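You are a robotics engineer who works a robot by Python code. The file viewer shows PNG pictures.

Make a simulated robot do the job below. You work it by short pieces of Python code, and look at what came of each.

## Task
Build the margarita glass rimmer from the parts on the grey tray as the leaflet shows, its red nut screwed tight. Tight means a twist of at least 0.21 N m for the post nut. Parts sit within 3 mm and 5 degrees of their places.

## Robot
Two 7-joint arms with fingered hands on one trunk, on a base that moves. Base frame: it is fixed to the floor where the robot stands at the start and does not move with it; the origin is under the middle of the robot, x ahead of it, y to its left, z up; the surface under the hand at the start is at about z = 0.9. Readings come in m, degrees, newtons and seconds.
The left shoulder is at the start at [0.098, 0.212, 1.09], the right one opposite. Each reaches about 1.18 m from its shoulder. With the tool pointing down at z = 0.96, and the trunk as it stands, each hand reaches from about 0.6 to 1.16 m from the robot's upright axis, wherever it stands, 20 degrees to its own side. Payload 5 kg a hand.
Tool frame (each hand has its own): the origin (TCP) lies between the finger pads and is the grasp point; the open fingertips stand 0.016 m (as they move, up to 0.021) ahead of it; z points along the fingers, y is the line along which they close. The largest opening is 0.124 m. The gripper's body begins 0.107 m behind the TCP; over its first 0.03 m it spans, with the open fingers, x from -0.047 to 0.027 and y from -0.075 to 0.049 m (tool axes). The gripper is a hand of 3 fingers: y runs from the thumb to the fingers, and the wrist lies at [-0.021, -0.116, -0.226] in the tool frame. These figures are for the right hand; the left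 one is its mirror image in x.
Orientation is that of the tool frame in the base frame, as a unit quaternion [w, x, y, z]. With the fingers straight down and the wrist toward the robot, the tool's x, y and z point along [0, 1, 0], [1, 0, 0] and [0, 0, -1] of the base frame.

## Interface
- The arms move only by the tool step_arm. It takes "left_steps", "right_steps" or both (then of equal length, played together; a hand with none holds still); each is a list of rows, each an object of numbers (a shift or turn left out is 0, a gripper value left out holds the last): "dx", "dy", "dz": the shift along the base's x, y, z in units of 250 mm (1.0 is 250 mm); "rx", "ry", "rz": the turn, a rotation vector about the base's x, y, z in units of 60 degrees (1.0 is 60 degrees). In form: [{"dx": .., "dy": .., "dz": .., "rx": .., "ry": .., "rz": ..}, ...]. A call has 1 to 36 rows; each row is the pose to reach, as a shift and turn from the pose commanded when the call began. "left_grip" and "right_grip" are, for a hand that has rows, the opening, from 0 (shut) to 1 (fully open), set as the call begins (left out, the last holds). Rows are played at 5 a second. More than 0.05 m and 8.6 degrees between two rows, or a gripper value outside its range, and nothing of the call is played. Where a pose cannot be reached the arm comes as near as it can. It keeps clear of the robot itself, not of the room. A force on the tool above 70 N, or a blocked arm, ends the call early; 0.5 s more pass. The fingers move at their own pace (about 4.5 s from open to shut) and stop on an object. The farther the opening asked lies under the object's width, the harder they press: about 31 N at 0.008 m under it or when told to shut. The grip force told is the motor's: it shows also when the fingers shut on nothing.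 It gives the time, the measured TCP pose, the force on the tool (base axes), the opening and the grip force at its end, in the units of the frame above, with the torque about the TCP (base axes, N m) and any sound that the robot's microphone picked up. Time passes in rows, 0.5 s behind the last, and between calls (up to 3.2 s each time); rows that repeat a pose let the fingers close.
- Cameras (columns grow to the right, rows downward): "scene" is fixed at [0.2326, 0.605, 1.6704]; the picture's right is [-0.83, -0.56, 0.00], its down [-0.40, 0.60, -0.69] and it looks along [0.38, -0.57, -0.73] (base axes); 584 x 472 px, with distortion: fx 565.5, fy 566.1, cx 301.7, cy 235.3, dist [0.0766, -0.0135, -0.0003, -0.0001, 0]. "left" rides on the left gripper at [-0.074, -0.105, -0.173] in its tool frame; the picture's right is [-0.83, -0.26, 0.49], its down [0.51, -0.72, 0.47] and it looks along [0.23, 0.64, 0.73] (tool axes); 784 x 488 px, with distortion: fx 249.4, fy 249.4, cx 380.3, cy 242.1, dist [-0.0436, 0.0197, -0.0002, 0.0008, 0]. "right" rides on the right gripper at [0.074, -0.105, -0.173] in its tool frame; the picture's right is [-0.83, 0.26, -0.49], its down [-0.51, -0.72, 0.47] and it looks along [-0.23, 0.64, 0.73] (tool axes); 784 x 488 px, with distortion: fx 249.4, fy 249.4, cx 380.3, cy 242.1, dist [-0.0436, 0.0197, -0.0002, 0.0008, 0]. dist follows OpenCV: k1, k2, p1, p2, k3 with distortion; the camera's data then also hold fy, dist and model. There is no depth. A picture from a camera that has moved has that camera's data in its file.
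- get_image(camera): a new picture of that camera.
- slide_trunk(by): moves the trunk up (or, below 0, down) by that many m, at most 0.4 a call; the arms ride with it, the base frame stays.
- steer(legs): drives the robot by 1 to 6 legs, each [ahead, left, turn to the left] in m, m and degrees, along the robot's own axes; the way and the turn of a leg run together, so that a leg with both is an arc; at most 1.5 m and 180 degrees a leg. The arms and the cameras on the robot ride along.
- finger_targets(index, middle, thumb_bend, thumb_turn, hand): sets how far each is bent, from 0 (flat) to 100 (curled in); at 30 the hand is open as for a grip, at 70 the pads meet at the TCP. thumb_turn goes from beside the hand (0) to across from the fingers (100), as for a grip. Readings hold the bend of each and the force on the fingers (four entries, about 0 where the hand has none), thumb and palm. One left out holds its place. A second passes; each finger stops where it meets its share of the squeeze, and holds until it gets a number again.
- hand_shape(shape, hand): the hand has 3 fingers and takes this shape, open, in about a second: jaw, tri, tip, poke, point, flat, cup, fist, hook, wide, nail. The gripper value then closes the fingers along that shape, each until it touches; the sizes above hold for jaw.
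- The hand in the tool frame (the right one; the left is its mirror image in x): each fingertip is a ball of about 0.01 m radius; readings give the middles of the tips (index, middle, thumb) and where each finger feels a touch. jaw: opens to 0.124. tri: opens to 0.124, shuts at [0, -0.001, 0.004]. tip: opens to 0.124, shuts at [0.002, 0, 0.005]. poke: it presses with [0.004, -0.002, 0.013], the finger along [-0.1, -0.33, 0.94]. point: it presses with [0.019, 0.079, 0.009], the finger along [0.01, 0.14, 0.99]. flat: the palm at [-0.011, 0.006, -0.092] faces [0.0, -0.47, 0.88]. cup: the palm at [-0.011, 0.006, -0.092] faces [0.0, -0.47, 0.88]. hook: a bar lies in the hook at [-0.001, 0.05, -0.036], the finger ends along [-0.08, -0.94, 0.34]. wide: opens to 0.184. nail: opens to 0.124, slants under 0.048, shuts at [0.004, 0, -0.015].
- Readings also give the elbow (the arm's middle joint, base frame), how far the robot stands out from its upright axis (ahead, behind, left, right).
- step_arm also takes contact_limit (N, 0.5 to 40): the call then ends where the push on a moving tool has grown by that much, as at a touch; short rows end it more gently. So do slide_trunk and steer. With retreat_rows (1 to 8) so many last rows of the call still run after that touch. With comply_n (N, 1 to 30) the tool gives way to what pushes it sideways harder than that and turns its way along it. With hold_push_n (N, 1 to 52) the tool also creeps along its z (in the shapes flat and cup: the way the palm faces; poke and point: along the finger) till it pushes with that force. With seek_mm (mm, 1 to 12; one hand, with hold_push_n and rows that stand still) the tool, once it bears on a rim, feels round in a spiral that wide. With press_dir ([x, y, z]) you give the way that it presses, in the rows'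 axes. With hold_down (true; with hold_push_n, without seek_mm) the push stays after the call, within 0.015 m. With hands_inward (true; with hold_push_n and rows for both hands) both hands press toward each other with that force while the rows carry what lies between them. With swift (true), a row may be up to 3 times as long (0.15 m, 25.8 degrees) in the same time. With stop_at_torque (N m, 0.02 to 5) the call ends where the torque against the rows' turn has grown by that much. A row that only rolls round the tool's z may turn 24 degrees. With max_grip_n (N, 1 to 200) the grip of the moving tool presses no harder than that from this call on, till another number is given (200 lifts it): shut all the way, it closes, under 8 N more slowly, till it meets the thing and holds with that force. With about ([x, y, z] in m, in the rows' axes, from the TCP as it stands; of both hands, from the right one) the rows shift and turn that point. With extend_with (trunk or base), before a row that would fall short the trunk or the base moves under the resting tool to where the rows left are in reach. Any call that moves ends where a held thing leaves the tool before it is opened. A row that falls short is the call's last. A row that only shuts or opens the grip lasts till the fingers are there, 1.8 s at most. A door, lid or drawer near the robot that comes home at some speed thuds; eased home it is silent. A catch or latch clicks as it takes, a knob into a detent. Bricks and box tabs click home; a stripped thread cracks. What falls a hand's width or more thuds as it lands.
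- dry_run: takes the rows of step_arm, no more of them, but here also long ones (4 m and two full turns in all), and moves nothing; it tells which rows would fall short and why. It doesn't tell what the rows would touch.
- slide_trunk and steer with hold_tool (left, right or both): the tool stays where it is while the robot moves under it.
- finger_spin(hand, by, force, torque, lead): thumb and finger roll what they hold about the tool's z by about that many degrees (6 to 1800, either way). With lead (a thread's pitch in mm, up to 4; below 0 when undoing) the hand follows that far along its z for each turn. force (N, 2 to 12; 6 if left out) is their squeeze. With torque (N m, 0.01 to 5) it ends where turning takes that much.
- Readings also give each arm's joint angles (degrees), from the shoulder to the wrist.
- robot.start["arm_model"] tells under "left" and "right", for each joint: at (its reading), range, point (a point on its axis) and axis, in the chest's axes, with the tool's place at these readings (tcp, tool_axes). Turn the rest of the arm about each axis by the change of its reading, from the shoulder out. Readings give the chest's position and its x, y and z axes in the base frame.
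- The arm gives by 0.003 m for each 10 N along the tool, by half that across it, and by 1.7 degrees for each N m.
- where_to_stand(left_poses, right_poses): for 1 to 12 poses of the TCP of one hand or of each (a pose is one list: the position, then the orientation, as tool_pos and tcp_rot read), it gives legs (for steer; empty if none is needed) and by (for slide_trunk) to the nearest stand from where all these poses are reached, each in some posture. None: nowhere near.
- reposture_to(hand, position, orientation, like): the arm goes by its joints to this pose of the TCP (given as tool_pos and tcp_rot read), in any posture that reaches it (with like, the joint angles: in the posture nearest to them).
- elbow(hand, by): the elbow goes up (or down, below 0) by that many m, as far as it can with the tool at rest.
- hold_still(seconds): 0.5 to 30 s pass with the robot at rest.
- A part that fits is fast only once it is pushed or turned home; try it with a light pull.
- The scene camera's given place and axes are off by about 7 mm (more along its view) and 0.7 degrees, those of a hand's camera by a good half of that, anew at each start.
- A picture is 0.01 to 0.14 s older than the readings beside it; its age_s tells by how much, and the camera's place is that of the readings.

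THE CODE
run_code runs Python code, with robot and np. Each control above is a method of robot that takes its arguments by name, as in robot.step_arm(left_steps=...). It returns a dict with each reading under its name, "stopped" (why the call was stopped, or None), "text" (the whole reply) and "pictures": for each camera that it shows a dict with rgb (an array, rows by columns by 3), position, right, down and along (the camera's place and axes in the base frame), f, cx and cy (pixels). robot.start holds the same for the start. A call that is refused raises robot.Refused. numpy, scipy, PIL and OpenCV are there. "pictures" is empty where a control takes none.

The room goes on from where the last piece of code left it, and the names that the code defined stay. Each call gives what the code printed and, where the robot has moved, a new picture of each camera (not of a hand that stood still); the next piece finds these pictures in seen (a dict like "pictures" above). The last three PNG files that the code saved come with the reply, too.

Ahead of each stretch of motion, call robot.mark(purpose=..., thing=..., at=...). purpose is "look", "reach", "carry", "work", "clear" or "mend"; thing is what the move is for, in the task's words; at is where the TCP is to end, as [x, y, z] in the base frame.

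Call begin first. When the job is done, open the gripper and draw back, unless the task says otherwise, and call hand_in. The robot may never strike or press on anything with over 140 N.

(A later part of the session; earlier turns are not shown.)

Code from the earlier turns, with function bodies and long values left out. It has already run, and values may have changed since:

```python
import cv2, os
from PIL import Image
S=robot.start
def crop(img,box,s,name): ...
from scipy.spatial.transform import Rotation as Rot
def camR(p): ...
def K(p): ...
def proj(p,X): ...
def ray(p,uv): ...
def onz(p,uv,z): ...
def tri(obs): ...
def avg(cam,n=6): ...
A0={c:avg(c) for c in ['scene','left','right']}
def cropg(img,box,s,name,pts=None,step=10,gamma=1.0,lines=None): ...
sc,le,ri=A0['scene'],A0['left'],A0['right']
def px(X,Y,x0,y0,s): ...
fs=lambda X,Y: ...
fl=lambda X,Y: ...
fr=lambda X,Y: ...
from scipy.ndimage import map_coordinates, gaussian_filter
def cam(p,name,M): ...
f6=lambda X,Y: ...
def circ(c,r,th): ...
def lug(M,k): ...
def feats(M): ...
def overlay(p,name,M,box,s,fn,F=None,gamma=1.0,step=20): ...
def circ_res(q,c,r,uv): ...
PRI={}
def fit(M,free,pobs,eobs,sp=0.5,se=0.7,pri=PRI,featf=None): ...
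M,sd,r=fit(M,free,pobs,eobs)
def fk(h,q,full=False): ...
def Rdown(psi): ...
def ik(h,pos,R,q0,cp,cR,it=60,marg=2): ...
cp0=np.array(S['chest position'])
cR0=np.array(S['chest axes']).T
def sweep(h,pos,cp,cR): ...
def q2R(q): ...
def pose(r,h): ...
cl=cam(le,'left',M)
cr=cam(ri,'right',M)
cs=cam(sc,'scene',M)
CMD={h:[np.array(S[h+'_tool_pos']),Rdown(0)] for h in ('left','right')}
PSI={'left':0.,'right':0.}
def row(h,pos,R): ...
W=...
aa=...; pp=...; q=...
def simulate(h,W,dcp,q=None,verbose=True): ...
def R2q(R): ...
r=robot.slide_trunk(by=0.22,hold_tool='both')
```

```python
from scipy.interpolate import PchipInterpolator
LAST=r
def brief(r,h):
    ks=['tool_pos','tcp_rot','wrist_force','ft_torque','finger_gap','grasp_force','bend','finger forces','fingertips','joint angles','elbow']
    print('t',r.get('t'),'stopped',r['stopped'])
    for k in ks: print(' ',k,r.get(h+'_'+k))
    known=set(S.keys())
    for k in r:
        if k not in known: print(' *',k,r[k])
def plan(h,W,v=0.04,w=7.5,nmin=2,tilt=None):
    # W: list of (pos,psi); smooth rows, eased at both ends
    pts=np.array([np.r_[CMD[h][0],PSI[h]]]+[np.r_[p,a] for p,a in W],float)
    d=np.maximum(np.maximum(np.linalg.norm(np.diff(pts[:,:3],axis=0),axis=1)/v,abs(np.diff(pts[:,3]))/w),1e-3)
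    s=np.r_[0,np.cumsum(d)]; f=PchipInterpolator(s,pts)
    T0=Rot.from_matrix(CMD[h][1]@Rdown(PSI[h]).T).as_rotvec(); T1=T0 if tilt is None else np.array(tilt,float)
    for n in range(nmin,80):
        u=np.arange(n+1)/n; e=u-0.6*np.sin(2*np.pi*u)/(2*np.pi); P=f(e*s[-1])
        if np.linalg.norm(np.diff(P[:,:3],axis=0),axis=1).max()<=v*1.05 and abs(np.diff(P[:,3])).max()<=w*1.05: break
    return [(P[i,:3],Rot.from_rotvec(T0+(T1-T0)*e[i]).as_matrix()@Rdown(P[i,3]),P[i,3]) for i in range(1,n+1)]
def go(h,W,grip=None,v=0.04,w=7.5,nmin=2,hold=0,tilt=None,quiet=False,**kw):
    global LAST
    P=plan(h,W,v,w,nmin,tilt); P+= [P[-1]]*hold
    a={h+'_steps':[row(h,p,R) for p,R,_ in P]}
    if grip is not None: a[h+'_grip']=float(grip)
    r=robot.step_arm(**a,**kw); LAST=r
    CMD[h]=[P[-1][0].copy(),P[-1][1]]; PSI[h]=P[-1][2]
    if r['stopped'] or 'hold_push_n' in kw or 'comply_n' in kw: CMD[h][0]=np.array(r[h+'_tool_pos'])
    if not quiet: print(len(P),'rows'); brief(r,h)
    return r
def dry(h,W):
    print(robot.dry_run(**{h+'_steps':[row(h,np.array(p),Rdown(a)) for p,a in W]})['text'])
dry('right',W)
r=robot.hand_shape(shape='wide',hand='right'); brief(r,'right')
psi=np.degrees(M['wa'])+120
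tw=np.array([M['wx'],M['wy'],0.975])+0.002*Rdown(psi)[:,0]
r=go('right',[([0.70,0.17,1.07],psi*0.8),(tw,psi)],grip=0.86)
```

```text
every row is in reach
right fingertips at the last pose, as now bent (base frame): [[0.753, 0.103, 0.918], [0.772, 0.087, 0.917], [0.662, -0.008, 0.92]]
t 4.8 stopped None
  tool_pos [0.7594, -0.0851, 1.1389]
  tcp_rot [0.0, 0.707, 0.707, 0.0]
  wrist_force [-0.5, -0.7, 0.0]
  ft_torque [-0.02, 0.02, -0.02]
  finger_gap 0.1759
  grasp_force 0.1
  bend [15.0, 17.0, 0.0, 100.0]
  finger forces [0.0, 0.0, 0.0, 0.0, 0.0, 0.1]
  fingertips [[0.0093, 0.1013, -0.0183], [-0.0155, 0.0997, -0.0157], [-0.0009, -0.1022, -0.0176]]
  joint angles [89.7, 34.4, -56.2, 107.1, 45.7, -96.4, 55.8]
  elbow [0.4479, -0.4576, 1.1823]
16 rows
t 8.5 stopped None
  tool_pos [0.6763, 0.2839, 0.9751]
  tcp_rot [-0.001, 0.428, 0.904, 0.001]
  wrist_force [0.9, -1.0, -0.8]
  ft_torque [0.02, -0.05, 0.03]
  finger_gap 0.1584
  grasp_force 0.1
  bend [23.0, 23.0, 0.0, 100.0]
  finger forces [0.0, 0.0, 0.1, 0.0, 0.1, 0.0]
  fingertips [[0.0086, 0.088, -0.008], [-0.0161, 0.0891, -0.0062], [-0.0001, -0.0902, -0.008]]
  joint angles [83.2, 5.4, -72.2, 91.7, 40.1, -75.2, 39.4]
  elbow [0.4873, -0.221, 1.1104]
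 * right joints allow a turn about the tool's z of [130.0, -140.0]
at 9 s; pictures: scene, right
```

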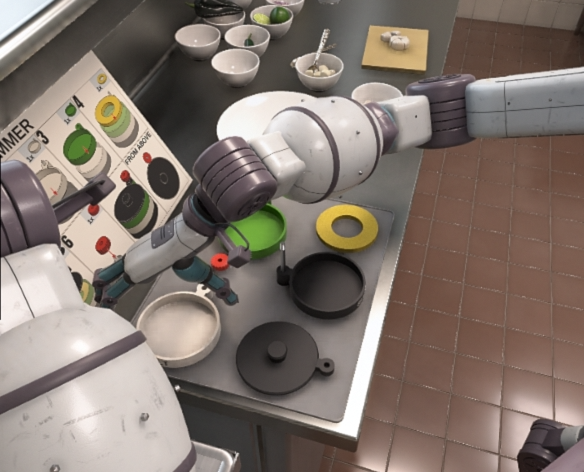

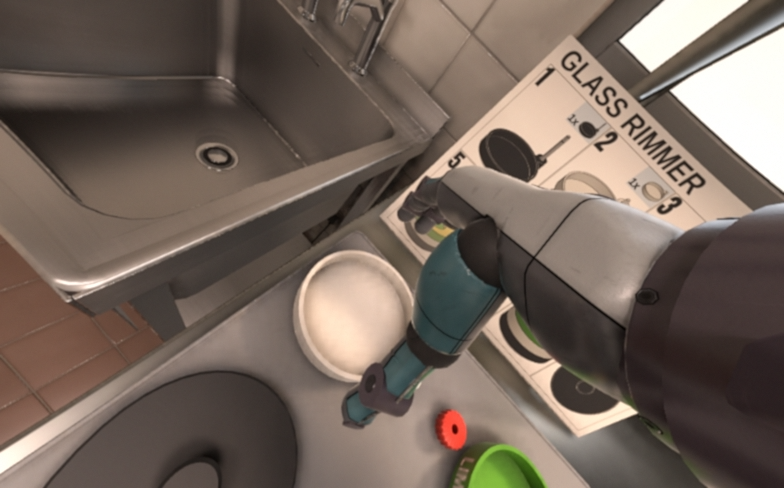

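```python
from matplotlib.path import Path as MPath
```

```text
Traceback (most recent call last):
  File "code11", line 2, in <module>
    from matplotlib.path import Path as MPath
ModuleNotFoundError: No module named 'matplotlib'
at 9 s; pictures: none, as the robot has not moved
```

```python
G=dict(z0=M['z0'],H=0.0225,R=0.0642,Ri=0.060,L=0.0783,rl=0.0118,rh=0.0043,fl=0.003,yR=0.0583,yr=0.029,yH=0.007,nH=0.011,nR=0.016,nr=0.0035,
       lT=0.005,lL=0.012,kR=0.014,kH=0.0225,lR=0.064,pH=0.087,pr=0.0038)
for c in ['scene','left','right']:
    for i in range(6): G[f'{c}{i}']=M[f'{c}{i}']
INST={}
def inst(name,typ,x,y,a=0.,z=0.,held=None):
    INST[name]=dict(typ=typ,held=held)
    G.update({name+'.x':x,name+'.y':y,name+'.z':z,name+'.a':a,name+'.u':0.,name+'.v':0.})
inst('w','tray',M['wx'],M['wy'],M['wa']);inst('g','tray',M['gx'],M['gy'],M['ga']);inst('b','base',M['bx'],M['by'],M['ba'])
inst('l','lid',M['lx'],M['ly'],M['la']);inst('y','ring',M['yx'],M['yy']);inst('n','nut',M['nx'],M['ny'])
def lfeat(t,m):
    L=m['L'];H=m['H']
    if t in('tray','base'):
        F=dict(out=(0,H,m['R']),inn=(0,H,m['Ri']),bot=(0,0,m['R']),floor=(0,m['fl'],m['Ri']),lug=(L,H,m['rl']),lugbot=(L,0,m['rl']))
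        if t=='tray': F['hole']=(L,H,m['rh'])
        else: F['foot']=(L,H,m['pr']); F['ptop']=(L,m['pH'],m['pr'])
        return F
    if t=='lid': return dict(out=(0,m['lT'],m['lR']),bot=(0,0,m['lR']),lug=(L,m['lL'],m['rl']),hole=(L,m['lL'],m['rh']),lugbot=(L,0,m['rl']),knob=(0,m['kH'],m['kR']),knobbot=(0,m['lT'],m['kR']))
    if t=='ring': return dict(out=(0,m['yH'],m['yR']),inn=(0,m['yH'],m['yr']),bot=(0,0,m['yR']),inbot=(0,0,m['yr']))
    if t=='nut': return dict(out=(0,m['nH'],m['nR']),hole=(0,m['nH'],m['nr']),bot=(0,0,m['nR']))
def lsolid(t,m):
    L=m['L'];H=m['H']
    if t=='tray': return [(0,m['Ri'],m['R'],0,H),(0,-1,m['R'],0,m['fl']),(L,m['rh'],m['rl'],0,H)]
    if t=='base': return [(0,m['Ri'],m['R'],0,H),(0,-1,m['R'],0,m['fl']),(L,-1,m['rl'],0,H),(L,-1,m['pr']+.0015,H+.002,m['pH'])]
    if t=='lid': return [(0,-1,m['lR'],0,m['lT']),(0,-1,m['kR'],0,m['kH']),(L,m['rh'],m['rl'],0,m['lL'])]
    if t=='ring': return [(0,m['yr'],m['yR'],0,m['yH'])]
    if t=='nut': return [(0,m['nr'],m['nR'],0,m['nH'])]
SH={}
def addshot(k,pics,r,parts,masks=None):
    SH[k]=dict(pics=pics,r=r,parts=list(parts),masks=masks or {},E={},P=[])
    for h in('left','right'):
        for i in range(6): G[f'{k}.{h}{i}']=0.; PRI[f'{k}.{h}{i}']=(0,0.0003 if i<3 else 0.0015)
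def shot(k,parts,cams=('scene','right'),n=6):
    addshot(k,{c:avg(c,n) for c in cams},LAST,parts)
def handT(k,h,m):
    p=SH[k]['pics'][h]
    if 'R' not in p: p['R']=camR(p)
    if h=='scene': return np.array(p['position']),p['R']
    e=np.array([m[f'{k}.{h}{i}'] for i in range(6)]); D=Rot.from_rotvec(e[3:]).as_matrix(); t=np.array(SH[k]['r'][h+'_tool_pos'])
    return t+e[:3]+D@(p['position']-t),D@p['R']
def scam(k,c,m):
    t,R=handT(k,c,m); q=dict(SH[k]['pics'][c]); e=np.array([m[f'{c}{i}'] for i in range(6)])
    q['position']=t+R@e[:3]; q['R']=R@Rot.from_rotvec(e[3:]).as_matrix(); q['right'],q['down'],q['along']=q['R'].T
    return q
def ipose(n,k,m):
    t=np.array([m[n+'.x'],m[n+'.y'],m['z0']+m[n+'.z']+INST[n].get('lev',0)*m['H']]); a=m[n+'.a']
    R=Rot.from_rotvec([m[n+'.u'],m[n+'.v'],0]).as_matrix()@np.array([[np.cos(a),-np.sin(a),0],[np.sin(a),np.cos(a),0],[0,0,1]])
    if INST[n]['held'] and INST[n]['held'][1]!=k:
        h,k0=INST[n]['held']; t0,R0=handT(k0,h,m); t1,R1=handT(k,h,m); D=R1@R0.T
        t=t1+D@(t-t0); R=D@R
    return t,R
def cpts(T,f,th): return T[0]+np.c_[f[0]+f[2]*np.cos(th),f[2]*np.sin(th),np.full(len(th),f[1])]@T[1].T
def cres(q,T,f,uv,nd):
    d=nd@q['R'].T@T[1]; o=T[1].T@(q['position']-T[0]); X=o+d*((f[1]-o[2])/d[:,2])[:,None]
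    th=np.arctan2(X[:,1],X[:,0]-f[0]); a=proj(q,cpts(T,f,th)); b=proj(q,cpts(T,f,th+1e-3)); t=b-a; t/=np.linalg.norm(t,axis=1,keepdims=True)
    return (uv-a)[:,0]*t[:,1]-(uv-a)[:,1]*t[:,0]
_camR=camR
def camR(p): return p['R'] if 'R' in p else _camR(p)
def visible(X,q,k,m):
    d=q['position']-X; d/=np.linalg.norm(d,axis=1,keepdims=True)
    Y=X[:,None,:]+d[:,None,:]*np.r_[np.arange(0.0004,0.01,0.0004),np.arange(0.01,0.16,0.001)][None,:,None]; vis=np.ones(len(X),bool); e=0.00015
    for n in SH[k]['parts']:
        t,R=ipose(n,k,m); Z=(Y-t)@R
        for cx,r0,r1,za,zb in lsolid(INST[n]['typ'],m):
            rr=np.hypot(Z[...,0]-cx,Z[...,1]); vis&=~((rr>r0+e)&(rr<r1-e)&(Z[...,2]>za+e)&(Z[...,2]<zb-e)).any(1)
        if INST[n]['typ'] in('tray','base','lid'):
            hh=m['lL'] if INST[n]['typ']=='lid' else m['H']
            vis&=~((Z[...,0]>m['R']-.0015)&(Z[...,0]<m['L']-.006)&(abs(Z[...,1])<.009)&(Z[...,2]>-.001)&(Z[...,2]<hh+.001)).any(1)
    return vis&((-d@q['along'])>0.42)
def model_edges(k,c,m,sp=1.5):
    q=scam(k,c,m); out=[]; Hh,Ww=q['rgb'].shape[:2]
    mask=np.zeros((Hh,Ww),np.uint8)
    for poly in SH[k]['masks'].get(c,[]): cv2.fillPoly(mask,[np.array(poly,np.int32)],1)
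    for n in SH[k]['parts']:
        T=ipose(n,k,m)
        for fn,f in lfeat(INST[n]['typ'],m).items():
            dist=np.linalg.norm(T[0]-q['position']); N=int(max(14,2*np.pi*f[2]*q['f']/dist/sp*(1 if c=='scene' else 1.3)))
            th=np.linspace(0,2*np.pi,N,endpoint=False); X=cpts(T,f,th); v=visible(X,q,k,m)
            if not v.any(): continue
            th=th[v]; a=proj(q,X[v]); t=proj(q,cpts(T,f,th+1e-3))-a; t/=np.linalg.norm(t,axis=1,keepdims=True)
            ok=(a[:,0]>4)&(a[:,0]<Ww-5)&(a[:,1]>4)&(a[:,1]<Hh-5); a=a[ok]; t=t[ok]
            ok=mask[a[:,1].round().astype(int),a[:,0].round().astype(int)]==0
            if ok.any(): out.append((n,fn,a[ok],np.c_[t[ok,1],-t[ok,0]]))
    return out
from scipy.spatial import cKDTree
def detect(k,c,m,search=1.5,sep=2.2,thr=3.0,skip=(),only=None):
    img=SH[k]['pics'][c]['rgb'].astype(float); ME=model_edges(k,c,m); E={}
    gx=np.stack([gaussian_filter(img[...,i],0.6,order=(0,1)) for i in range(3)]); gy=np.stack([gaussian_filter(img[...,i],0.6,order=(1,0)) for i in range(3)])
    s=np.arange(-search,search+.01,0.05)
    for j,(n,fn,a,nr) in enumerate(ME):
        if fn in skip or (n,fn) in skip or n in skip or (only and n not in only): continue
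        oth=[e[2] for i,e in enumerate(ME) if i!=j and not (e[0]!=n and {e[1],fn} in ({'out','bot'},{'lug','lugbot'}) and 'lev' in INST[n] and 'lev' in INST[e[0]])]
        ok=cKDTree(np.vstack(oth)).query(a)[0]>sep if oth else np.ones(len(a),bool)
        P=a[:,None,:]+nr[:,None,:]*s[None,:,None]; co=[P[...,1],P[...,0]]
        g=np.stack([map_coordinates(gx[i],co,order=3)*nr[:,0:1]+map_coordinates(gy[i],co,order=3)*nr[:,1:2] for i in range(3)])
        lum=0.299*g[0]+0.587*g[1]+0.114*g[2]; g=np.sqrt(lum**2+0.5*((g-lum)**2).mean(0))
        i=g.argmax(1); ok&=(i>0)&(i<len(s)-1)&(g.max(1)>thr)
        if ok.sum()>=2:
            uv=P[np.arange(len(a)),i][ok]; p=SH[k]['pics'][c]; E[(n,fn)]=(uv,ray(p,uv)@camR(p))
    SH[k]['E'][c]=E
def solve(free,shots=None,pri={},show=True):
    global G
    shots=shots or list(SH); x0=np.array([G[k] for k in free])
    blocks=[(k,c) for k in shots for c in SH[k]['E'] if SH[k]['E'][c]]
    def bres(m,k,c):
        q=scam(k,c,m); out=[]; Ts={}
        for (n,fn),(uv,nd) in SH[k]['E'][c].items():
            if n not in Ts: Ts[n]=ipose(n,k,m)
            wt=0.5 if fn in('floor','bot','lugbot','inbot','knobbot','foot','ptop') else 1
            out.append(cres(q,Ts[n],lfeat(INST[n]['typ'],m)[fn],uv,nd)/0.25*wt)
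        for cc,fun in SH[k]['P']:
            if cc==c: out.append(fun(q,k,m))
        return np.concatenate(out)
    pm=[];ps=[]
    for k in free:
        a=pri.get(k) or PRI.get(k) or (G[k],0.3 if k[-2:] in('.a','.u','.v') else 0.02); pm.append(a[0]); ps.append(a[1])
    pm=np.array(pm);ps=np.array(ps); x=x0.copy(); SC=0.4
    for it in range(5):
        m=dict(G); m.update(zip(free,x)); rs=[bres(m,*b) for b in blocks]; J=[np.zeros((len(r),len(free))) for r in rs]
        for j,f in enumerate(free):
            m2=dict(m); m2[f]+=1e-6; pre=f.split('.')[0]
            for bi,(k,c) in enumerate(blocks):
                if '.' in f and pre in INST and pre not in SH[k]['parts']: continue
                if '.' in f and pre in SH and pre!=k and not any(INST[n]['held'] and INST[n]['held'][1]==pre for n in SH[k]['parts']): continue
                if f[:-1] in('scene','left','right') and f[:-1]!=c: continue
                J[bi][:,j]=(bres(m2,k,c)-rs[bi])/1e-6
        r=np.concatenate(rs); J=np.vstack(J); w=SC/np.sqrt(1+(r/1.5)**2)
        A=np.vstack([J*w[:,None],np.diag(1/ps)]); b=np.r_[r*w,(x-pm)/ps]
        x=x-np.linalg.lstsq(A,b,rcond=None)[0]
    G.update(zip(free,map(float,x))); C=np.linalg.inv(A.T@A); sd=np.sqrt(np.diag(C))
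    if show:
        print('median px',{f'{k}/{c}':(round(float(np.median(abs(r_)))*.25,2),len(r_)) for (k,c),r_ in zip(blocks,rs)})
        print(', '.join(f'{k} {np.degrees(G[k]):.2f}±{np.degrees(s):.2f}°' if k[-2:] in('.a','.u','.v') else f'{k} {G[k]*1e3:.1f}±{s*1e3:.1f}' for k,s in zip(free,sd) if k.split('.')[0] not in SH))
    return C
def view(k,c,box,s,fn,gamma=0.8,det=True,step=20):
    x0,y0,x1,y1=box; cropg(SH[k]['pics'][c]['rgb'],box,s,fn,np.vstack([e[2] for e in model_edges(k,c,G,2.5)]),gamma=gamma,step=step)
    if det and SH[k]['E'].get(c):
        im=np.array(Image.open(fn))
        for uv,_ in SH[k]['E'][c].values():
            for u,v in uv: cv2.circle(im,(int(round((u-x0+.5)*s-.5)),int(round((v-y0+.5)*s-.5))),1,(255,0,255),-1)
        Image.fromarray(im).save(fn)
INST['b']['lev']=0
addshot('s0',A0,S,'wgblyn')
shot('s1','wgblyn')
HM=[(392,215),(420,172),(460,160),(784,190),(784,488),(690,488),(630,410),(560,365),(505,305),(455,365),(420,390),(408,420),(375,418),(362,433),(338,428),(338,395),(355,383),(362,362),(385,355),(404,332),(412,290),(424,255),(412,238)]
SH['s1']['masks']={'right':[HM],'scene':[[(90,270),(190,190),(200,140),(330,90),(584,60),(584,140),(380,185),(285,205),(250,230),(255,265),(225,270),(242,305),(225,310),(180,280),(110,310)],[(0,280),(100,290),(150,335),(175,380),(200,472),(0,472)]]}
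CAMF=[f'{c}{i}' for c in('scene','left','right') for i in range(6)]
DIMS=['z0','H','R','Ri','L','rl','rh','fl','yR','yr','yH','nH','nR','nr','lT','lL','kR','kH','lR']
def pf(n,s='xya'): return [n+'.'+a for a in s]
def sf(k,hs=('right',)): return [f'{k}.{h}{i}' for h in hs for i in range(6)]
FREE=CAMF+DIMS+pf('w')+pf('g')+pf('b')+pf('l')+pf('y','xy')+pf('n','xy')+sf('s0',('left','right'))+sf('s1')
view('s1','right',(30,220,570,488),2.8,'a.png')
for se in (2.5,1.5,1.2):
    for k in SH:
        for c in SH[k]['pics']: detect(k,c,G,search=se,sep=max(2.0,se*1.3),skip=('ptop','foot'))
    solve(FREE,show=se<1.3)
view('s1','right',(30,220,570,488),2.8,'b.png'); view('s0','scene',(125,185,390,405),5,'c.png')
```

```text
median px {'s0/scene': (0.07, 1192), 's0/left': (0.08, 704), 's0/right': (0.1, 731), 's1/scene': (0.07, 828), 's1/right': (0.1, 961)}
scene0 -2.4±1.8, scene1 -3.7±1.7, scene2 -3.9±2.0, scene3 -0.7±1.1, scene4 10.2±1.9, scene5 4.7±1.8, left0 1.4±1.6, left1 0.3±1.5, left2 4.4±1.6, left3 -1.8±2.5, left4 5.5±2.4, left5 -0.6±2.2, right0 -2.0±1.3, right1 0.2±1.3, right2 -5.1±1.6, right3 2.1±1.9, right4 -2.2±1.7, right5 -3.3±1.9, z0 910.8±1.9, H 21.7±0.2, R 64.1±0.1, Ri 60.0±0.1, L 78.0±0.2, rl 12.1±0.1, rh 4.2±0.1, fl 2.9±0.3, yR 58.0±0.2, yr 29.7±0.2, yH 5.1±0.4, nH 9.6±0.2, nR 15.8±0.1, nr 3.8±0.1, lT 1.9±0.4, lL 11.4±0.9, kR 13.6±0.2, kH 20.0±0.5, lR 64.0±0.2, w.x 674.3±1.4, w.y 283.2±1.3, w.a -80.82±0.15°, g.x 708.1±1.3, g.y 46.2±1.2, g.a -72.31±0.18°, b.x 524.2±1.0, b.y 80.1±1.0, b.a 16.88±0.18°, l.x 519.1±1.1, l.y 235.5±1.1, l.a -162.62±0.42°, y.x 568.2±1.1, y.y -63.5±1.0, n.x 710.8±1.4, n.y 137.1±1.3
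at 9 s; pictures: a.png, b.png, c.png
```

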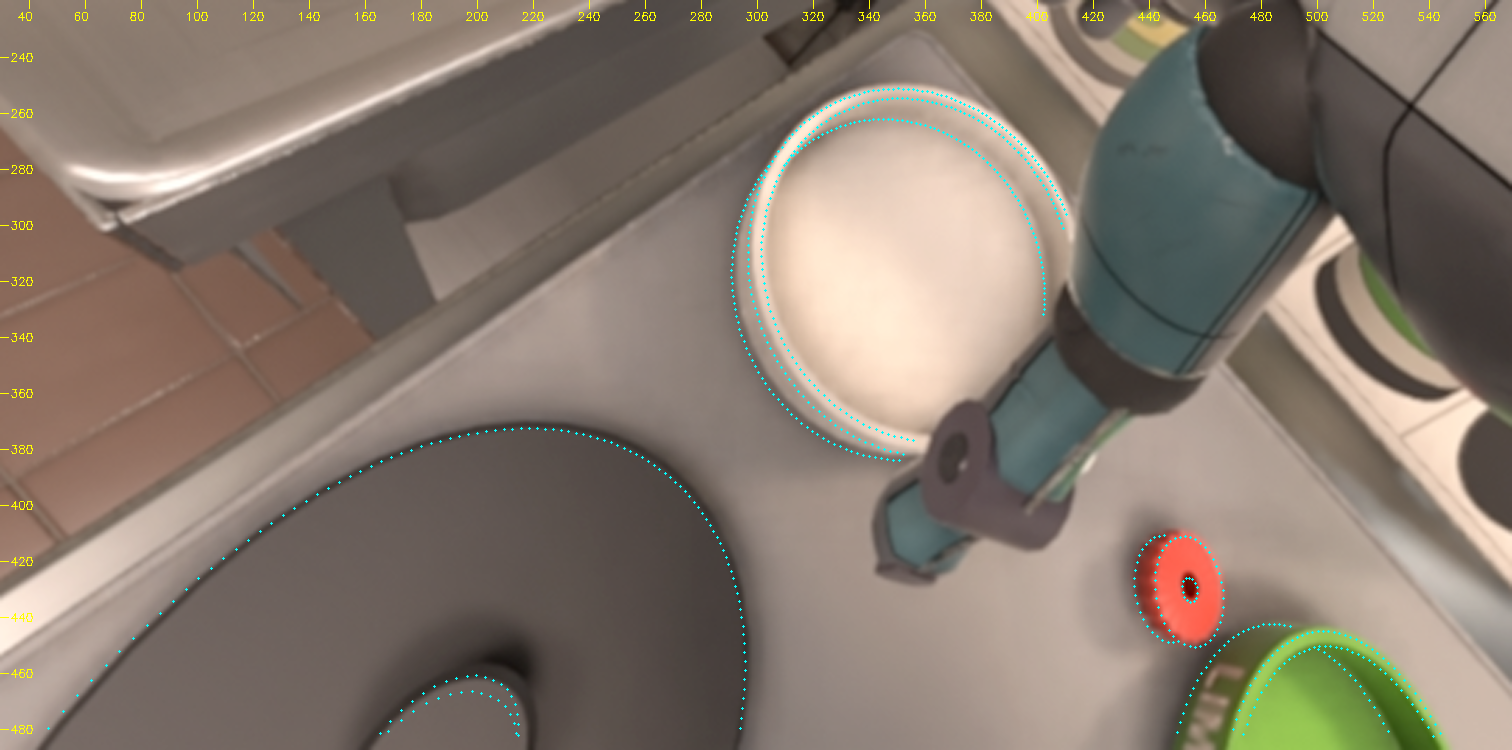

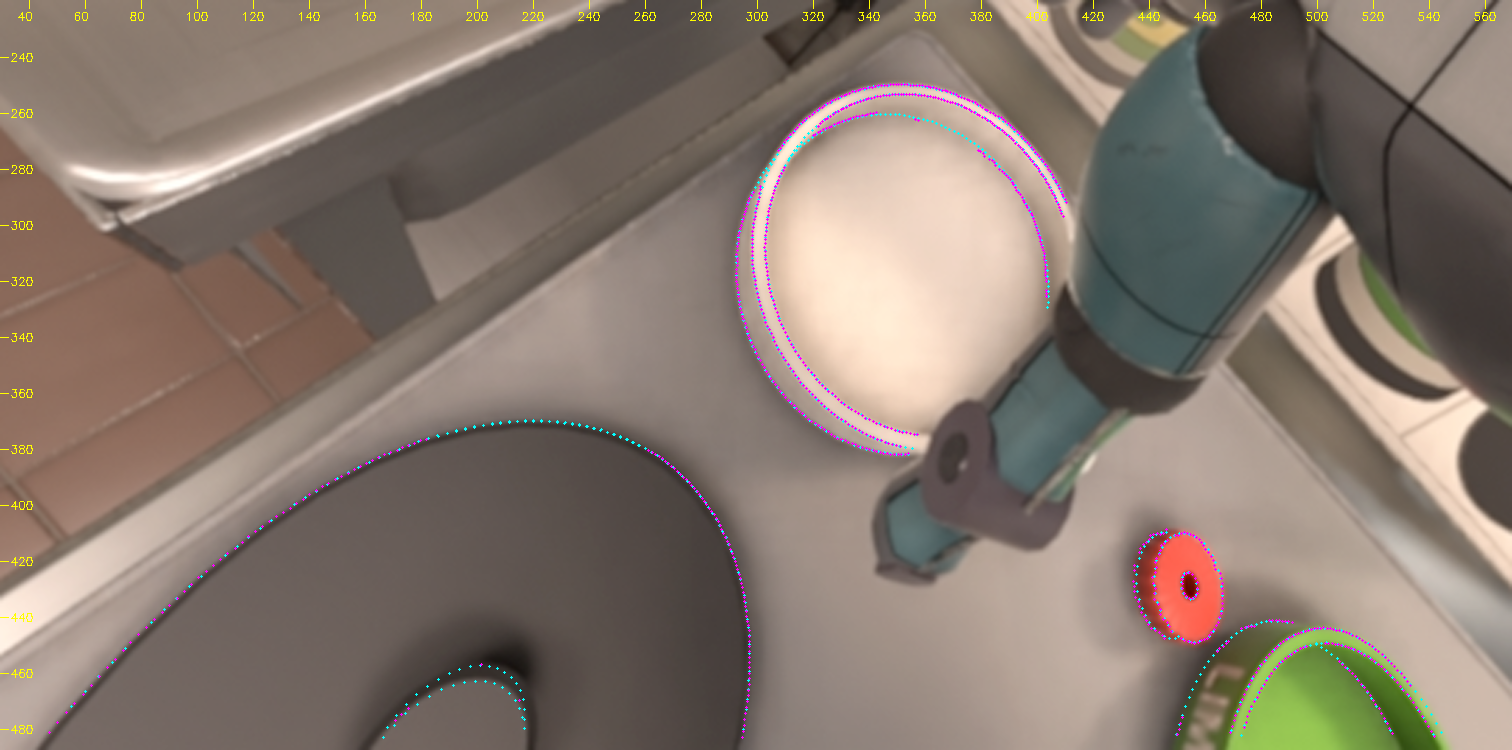

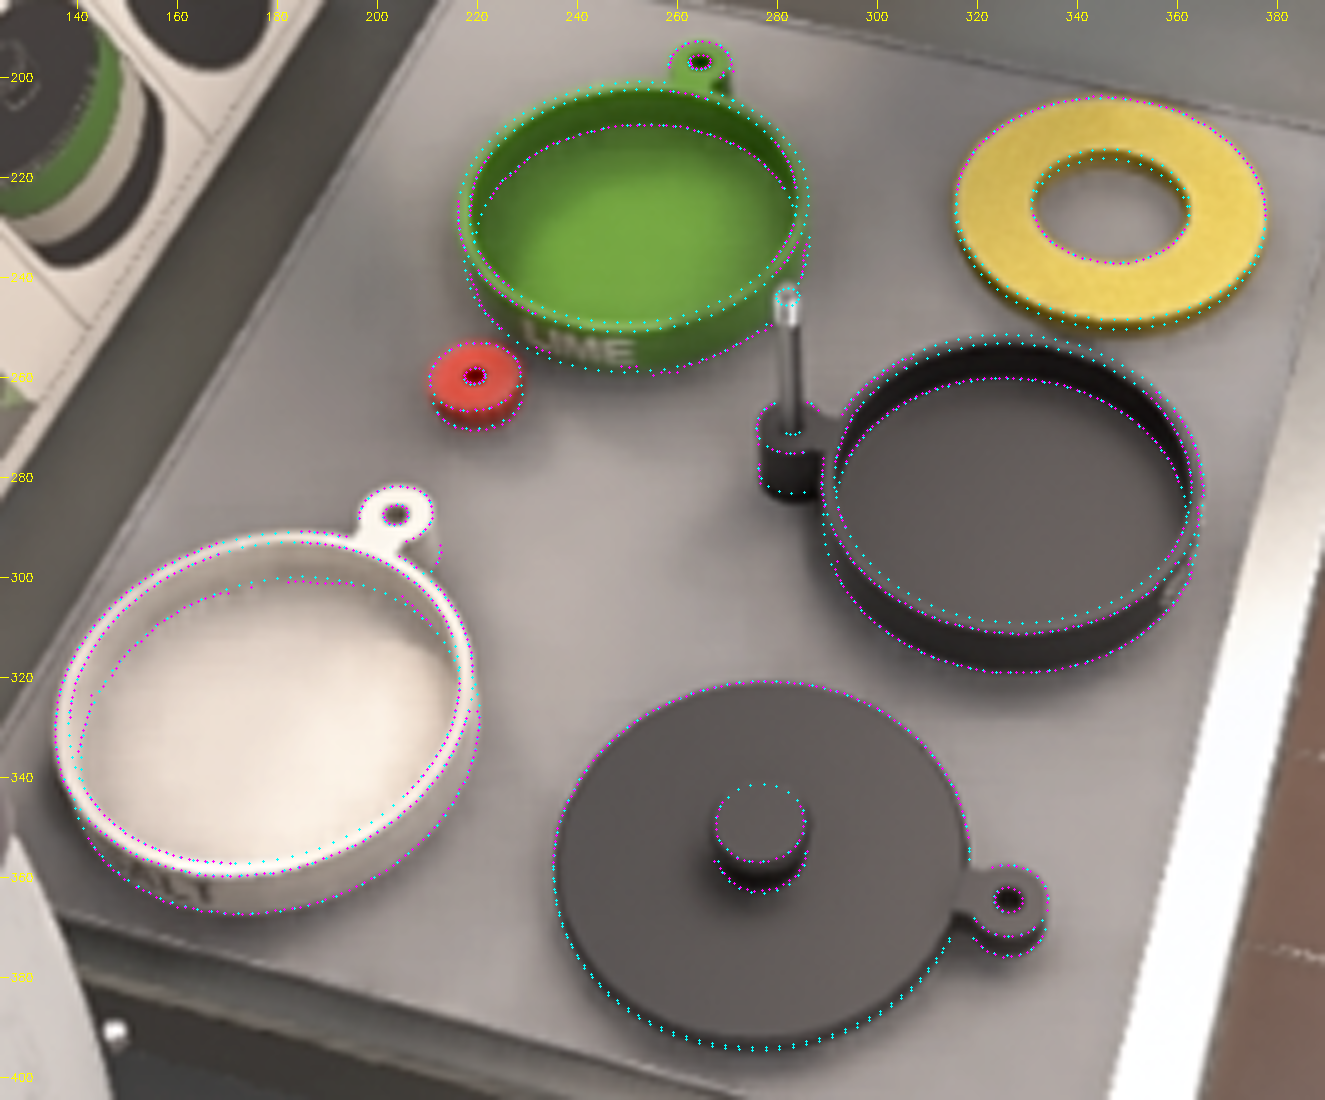

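```python
psi=np.degrees(G['w.a'])+120
tw=np.array([G['w.x'],G['w.y'],0.9275])+0.002*Rdown(psi)[:,0]
robot.mark(purpose='reach',thing='white SALT tray',at=tw.tolist())
r=go('right',[(tw,psi)],grip=0.80,v=0.015)
shot('s2','wgblyn')
```

```text
5 rows
t 9.9 stopped None
  tool_pos [0.673, 0.2849, 0.928]
  tcp_rot [-0.002, 0.428, 0.904, 0.002]
  wrist_force [0.3, -0.5, 0.6]
  ft_torque [0.0, 0.01, -0.03]
  finger_gap 0.1485
  grasp_force 0.0
  bend [26.0, 25.0, 0.0, 100.0]
  finger forces [0.1, 0.1, 0.1, 0.0, 0.0, 0.0]
  fingertips [[0.0076, 0.0836, -0.0025], [-0.0161, 0.0838, -0.0031], [-0.0007, -0.0831, -0.0041]]
  joint angles [79.9, 5.7, -73.6, 90.4, 37.1, -72.1, 39.2]
  elbow [0.4726, -0.2247, 1.0833]
 * right joints allow a turn about the tool's z of [130.0, -140.0]
at 10 s; pictures: scene, right
```

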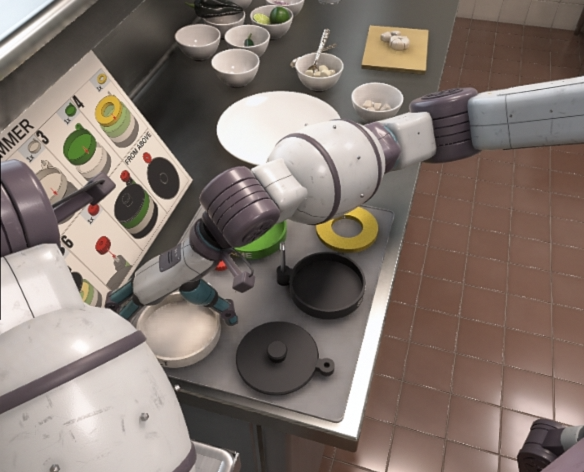

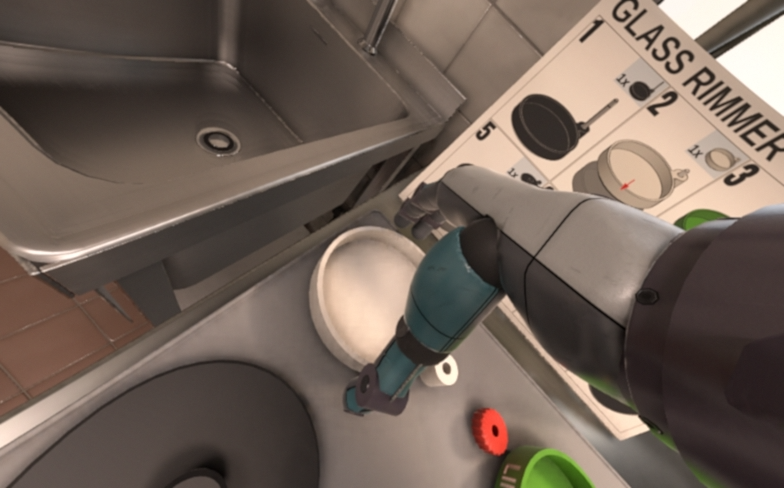

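```python
HM2=[(390,222),(420,172),(460,160),(784,190),(784,488),(690,488),(630,410),(560,365),(505,305),(452,358),(425,372),(412,392),(405,420),(362,420),(340,415),(340,388),(355,375),(362,360),(378,355),(395,325),(408,285),(422,255),(412,242)]
SH['s2']['masks']={'right':[HM2],'scene':[[(95,295),(190,220),(200,170),(330,110),(584,70),(584,150),(380,205),(285,228),(250,250),(258,290),(228,292),(242,325),(222,328),(180,298),(110,330)],[(0,280),(100,290),(150,335),(175,380),(200,472),(0,472)]]}
SK=('ptop','foot',('l','out'),('l','bot'),('l','knobbot'),('l','lugbot'),('b','bot'),('b','lugbot'))
FREE=[f for f in FREE if f not in('lT','lR')]+sf('s2'); G['lT']=0.005; G['lR']=0.064
for se in (2,1.2):
    for k in SH:
        for c in SH[k]['pics']: detect(k,c,G,search=se,sep=max(2.0,se*1.3),skip=SK)
    SH['s2']['E']['scene']={}
    solve(FREE,show=se<1.3)
view('s2','right',(290,190,570,488),4.5,'a.png')
p,R=pose(LAST,'right')
cropg(SH['s2']['pics']['scene']['rgb'],(90,260,260,380),8,'b.png',pts=proj(scam('s2','scene',G),p+np.array(LAST['right_fingertips'])@R.T))
cropg(SH['s2']['pics']['right']['rgb'],(300,170,480,430),5,'c.png',pts=proj(scam('s2','right',G),p+np.array(LAST['right_fingertips'])@R.T),gamma=.7)
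```

```text
median px {'s0/scene': (0.08, 1008), 's0/left': (0.08, 695), 's0/right': (0.1, 699), 's1/scene': (0.07, 643), 's1/right': (0.11, 853), 's2/right': (0.1, 848)}
scene0 -1.8±1.8, scene1 -5.0±1.7, scene2 -2.0±1.9, scene3 -1.7±1.1, scene4 10.7±1.9, scene5 4.7±1.8, left0 2.4±1.5, left1 0.5±1.5, left2 3.3±1.6, left3 -2.0±2.5, left4 6.0±2.4, left5 0.1±2.2, right0 -3.2±1.3, right1 1.5±1.3, right2 -6.7±1.5, right3 2.9±1.7, right4 -1.0±1.6, right5 -3.2±1.8, z0 912.6±1.9, H 21.6±0.2, R 63.8±0.1, Ri 59.7±0.1, L 77.6±0.2, rl 12.1±0.1, rh 4.3±0.1, fl 2.8±0.2, yR 57.7±0.2, yr 29.6±0.2, yH 5.2±0.4, nH 9.6±0.2, nR 15.8±0.1, nr 3.8±0.1, lL 7.2±3.1, kR 13.8±0.1, kH 20.8±0.5, w.x 672.6±1.3, w.y 282.7±1.3, w.a -80.84±0.14°, g.x 706.1±1.2, g.y 46.7±1.2, g.a -72.35±0.18°, b.x 523.1±0.9, b.y 80.4±0.9, b.a 16.92±0.18°, l.x 518.1±1.0, l.y 235.5±1.1, l.a -160.60±1.38°, y.x 566.7±1.0, y.y -62.4±1.0, n.x 708.8±1.2, n.y 137.2±1.3
at 10 s; pictures: a.png, b.png, c.png
```

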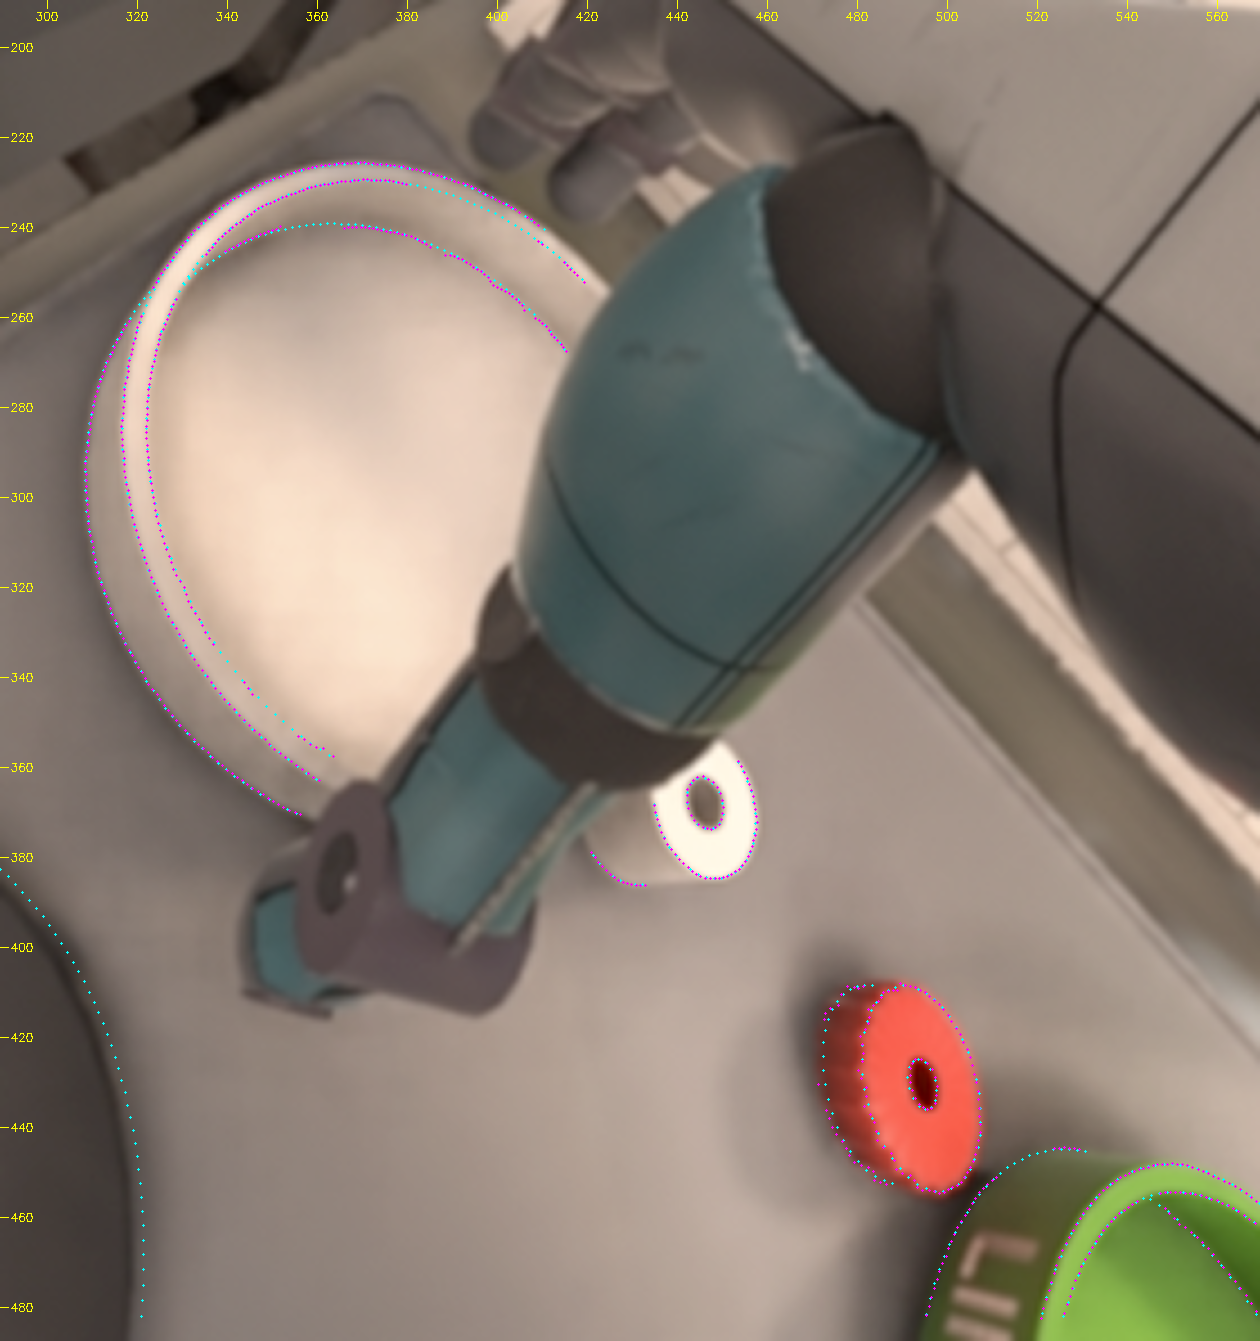

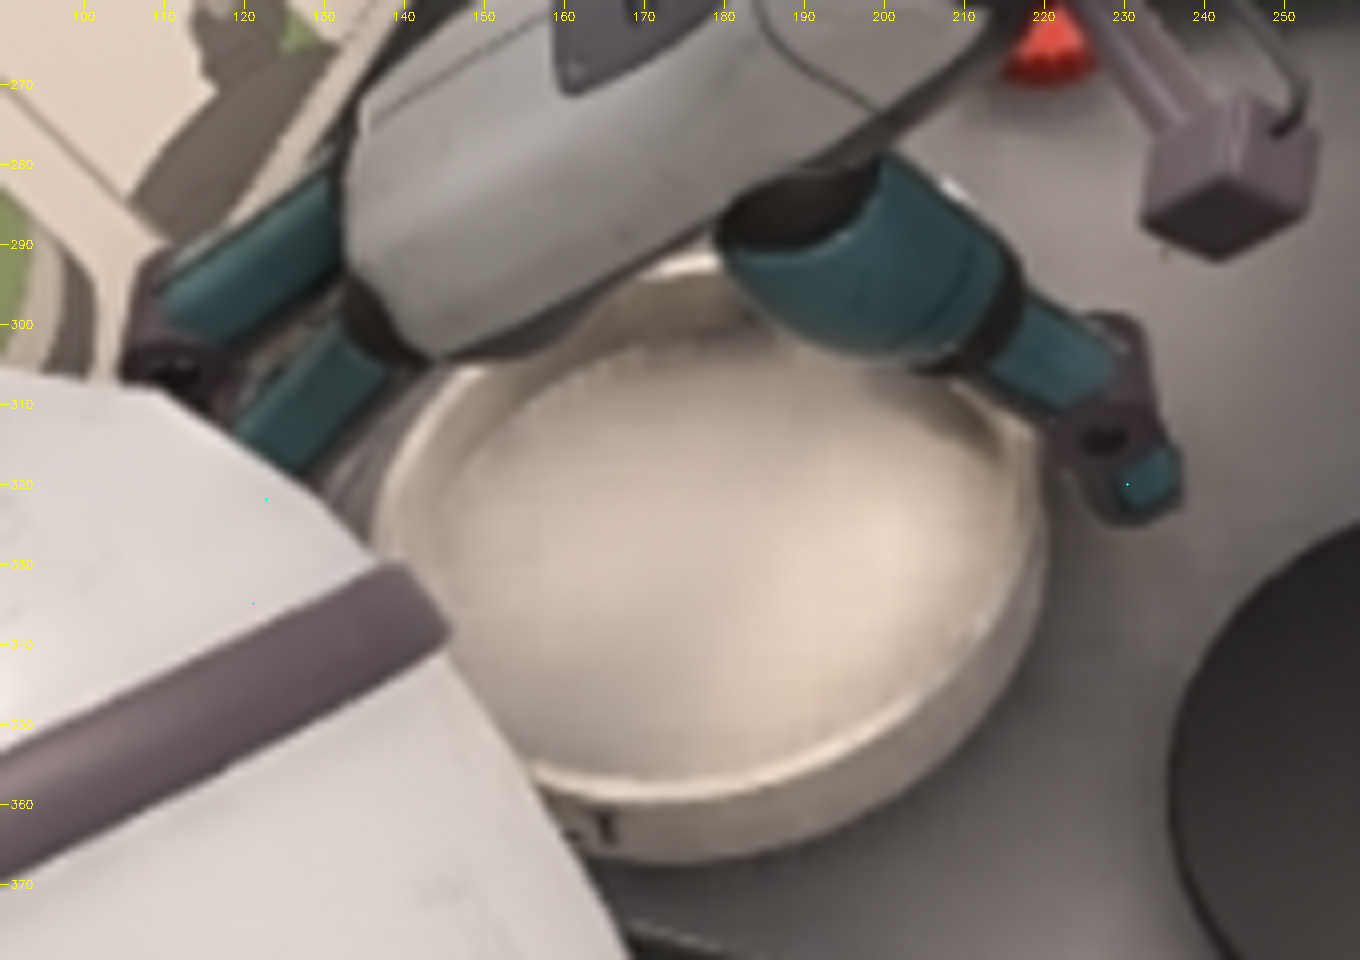

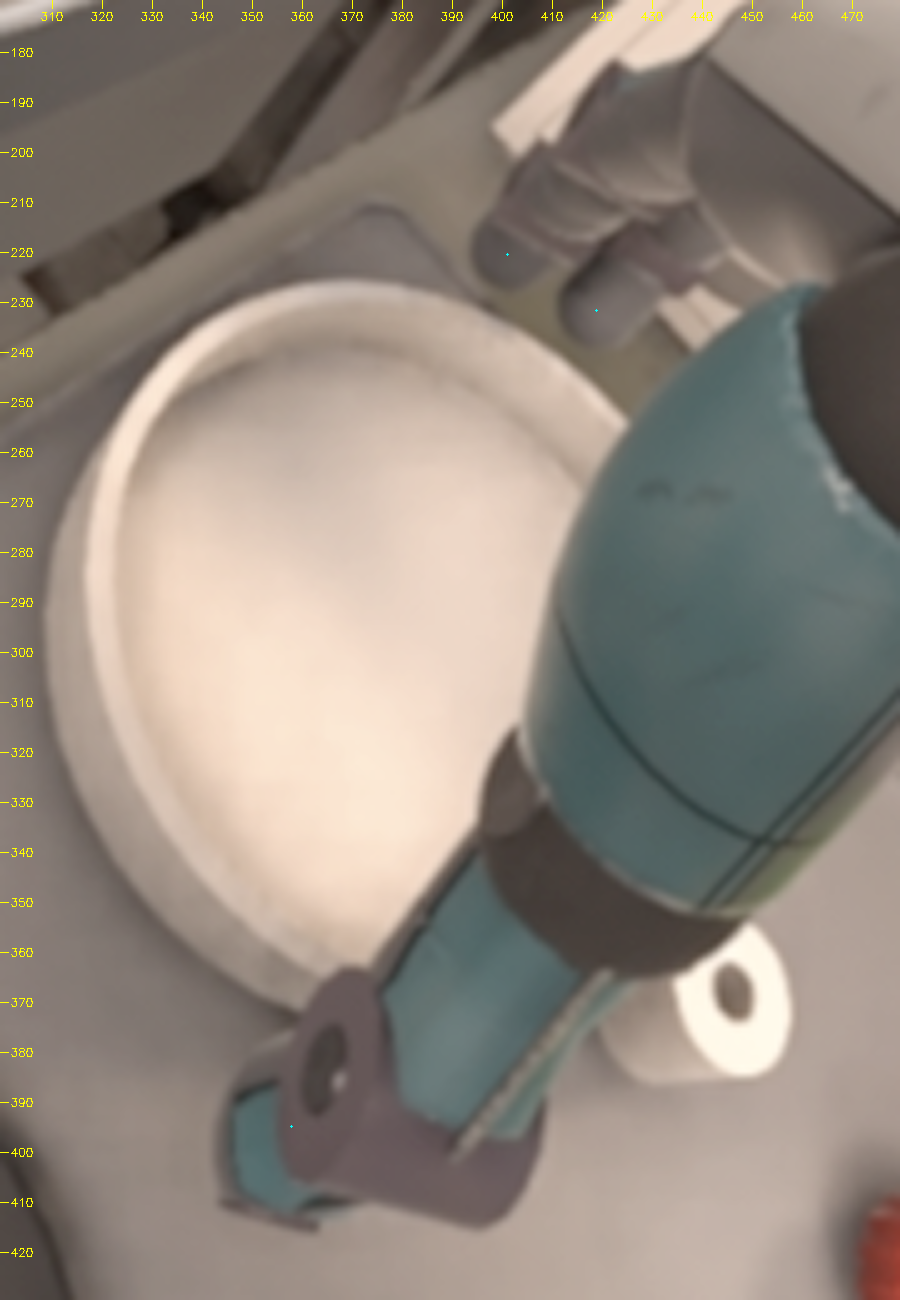

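```python
def stay(h,n,grip=None,quiet=False,**kw):
    global LAST
    a={h+'_steps':[dict(dx=0.)]*n}
    if grip is not None: a[h+'_grip']=float(grip)
    r=robot.step_arm(**a,**kw); LAST=r
    if r['stopped'] or 'hold_push_n' in kw or 'comply_n' in kw: CMD[h][0]=np.array(r[h+'_tool_pos'])
    if not quiet: brief(r,h)
    return r
r=stay('right',4,grip=0.62,max_grip_n=14)
```

```text
t 11.7 stopped None
  tool_pos [0.6729, 0.2833, 0.9301]
  tcp_rot [-0.001, 0.427, 0.904, 0.001]
  wrist_force [-0.6, -1.0, 4.7]
  ft_torque [-0.06, 0.12, 0.09]
  finger_gap 0.1187
  grasp_force 14.2
  bend [30.0, 32.0, 0.0, 93.0]
  finger forces [11.1, 3.5, 0.0, 0.0, 15.5, 0.1]
  fingertips [[0.0082, 0.071, 0.0042], [-0.0157, 0.0677, 0.0043], [-0.0007, -0.0755, 0.0003]]
  joint angles [80.1, 5.7, -73.5, 90.3, 37.3, -72.1, 39.0]
  elbow [0.4726, -0.2247, 1.0833]
 * left_mean force [-0.04, 0.04, -0.08]
 * right_mean force [0.03, -0.48, 2.38]
 * right_touch [[0.008, 0.0605, -0.0019], [-0.0138, 0.0593, 0.0048], [0.0, -0.0647, -0.0015]]
 * right joints allow a turn about the tool's z of [130.0, -140.0]
at 12 s; pictures: scene, right
```

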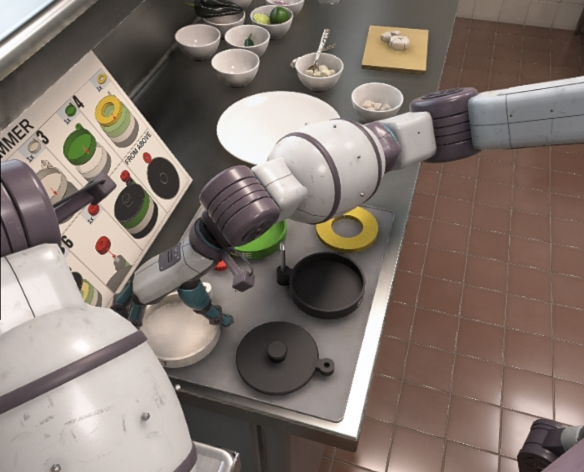

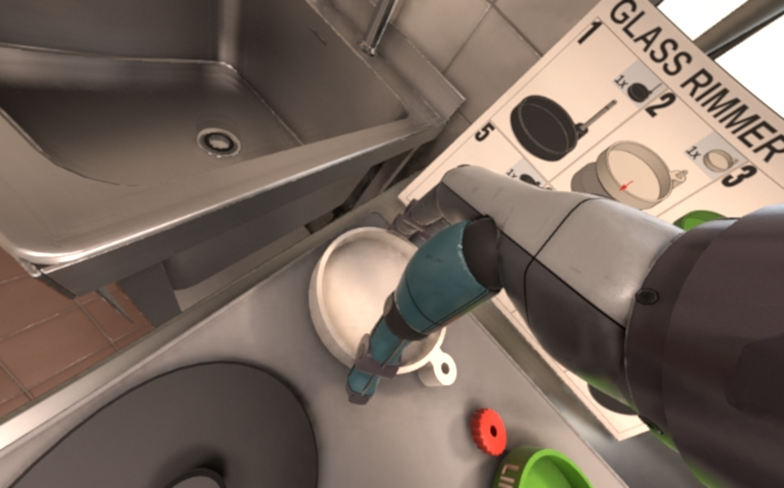

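```python
psi1=np.degrees(G['b.a'])+120
tb=np.array([G['b.x'],G['b.y'],1.033])+0.002*Rdown(psi1)[:,0]+0.002*Rdown(psi1)[:,1]
robot.mark(purpose='carry',thing='white SALT tray',at=[tb[0],tb[1],0.951])
p0=CMD['right'][0]
r=go('right',[(p0+[0,0,0.035],psi),(p0+[-0.035,-0.045,0.105],psi+22),(np.r_[0.55,0.115,1.04],psi1-15),(tb,psi1)],v=0.03,w=7)
shot('s3','gblyn')
```

```text
24 rows
t 17.0 stopped None
  tool_pos [0.5213, 0.0806, 1.0351]
  tcp_rot [-0.001, -0.398, 0.917, 0.0]
  wrist_force [-0.1, -0.7, -1.7]
  ft_torque [-0.05, 0.04, 0.0]
  finger_gap 0.1208
  grasp_force 14.4
  bend [30.0, 32.0, 20.0, 97.0]
  finger forces [10.7, 4.0, 0.0, 0.0, 14.0, 0.1]
  fingertips [[0.0084, 0.071, 0.0044], [-0.015, 0.069, 0.0043], [-0.0002, -0.0732, 0.0008]]
  joint angles [84.4, 24.1, -65.4, 105.1, 103.2, -90.0, -58.8]
  elbow [0.4639, -0.375, 1.132]
 * right_touch [[0.0096, 0.0616, -0.0017], [-0.014, 0.0608, 0.0038], [0.0003, -0.065, -0.002]]
 * right joints allow a turn about the tool's z of [200.0, -130.0]
at 17 s; pictures: scene, right
```

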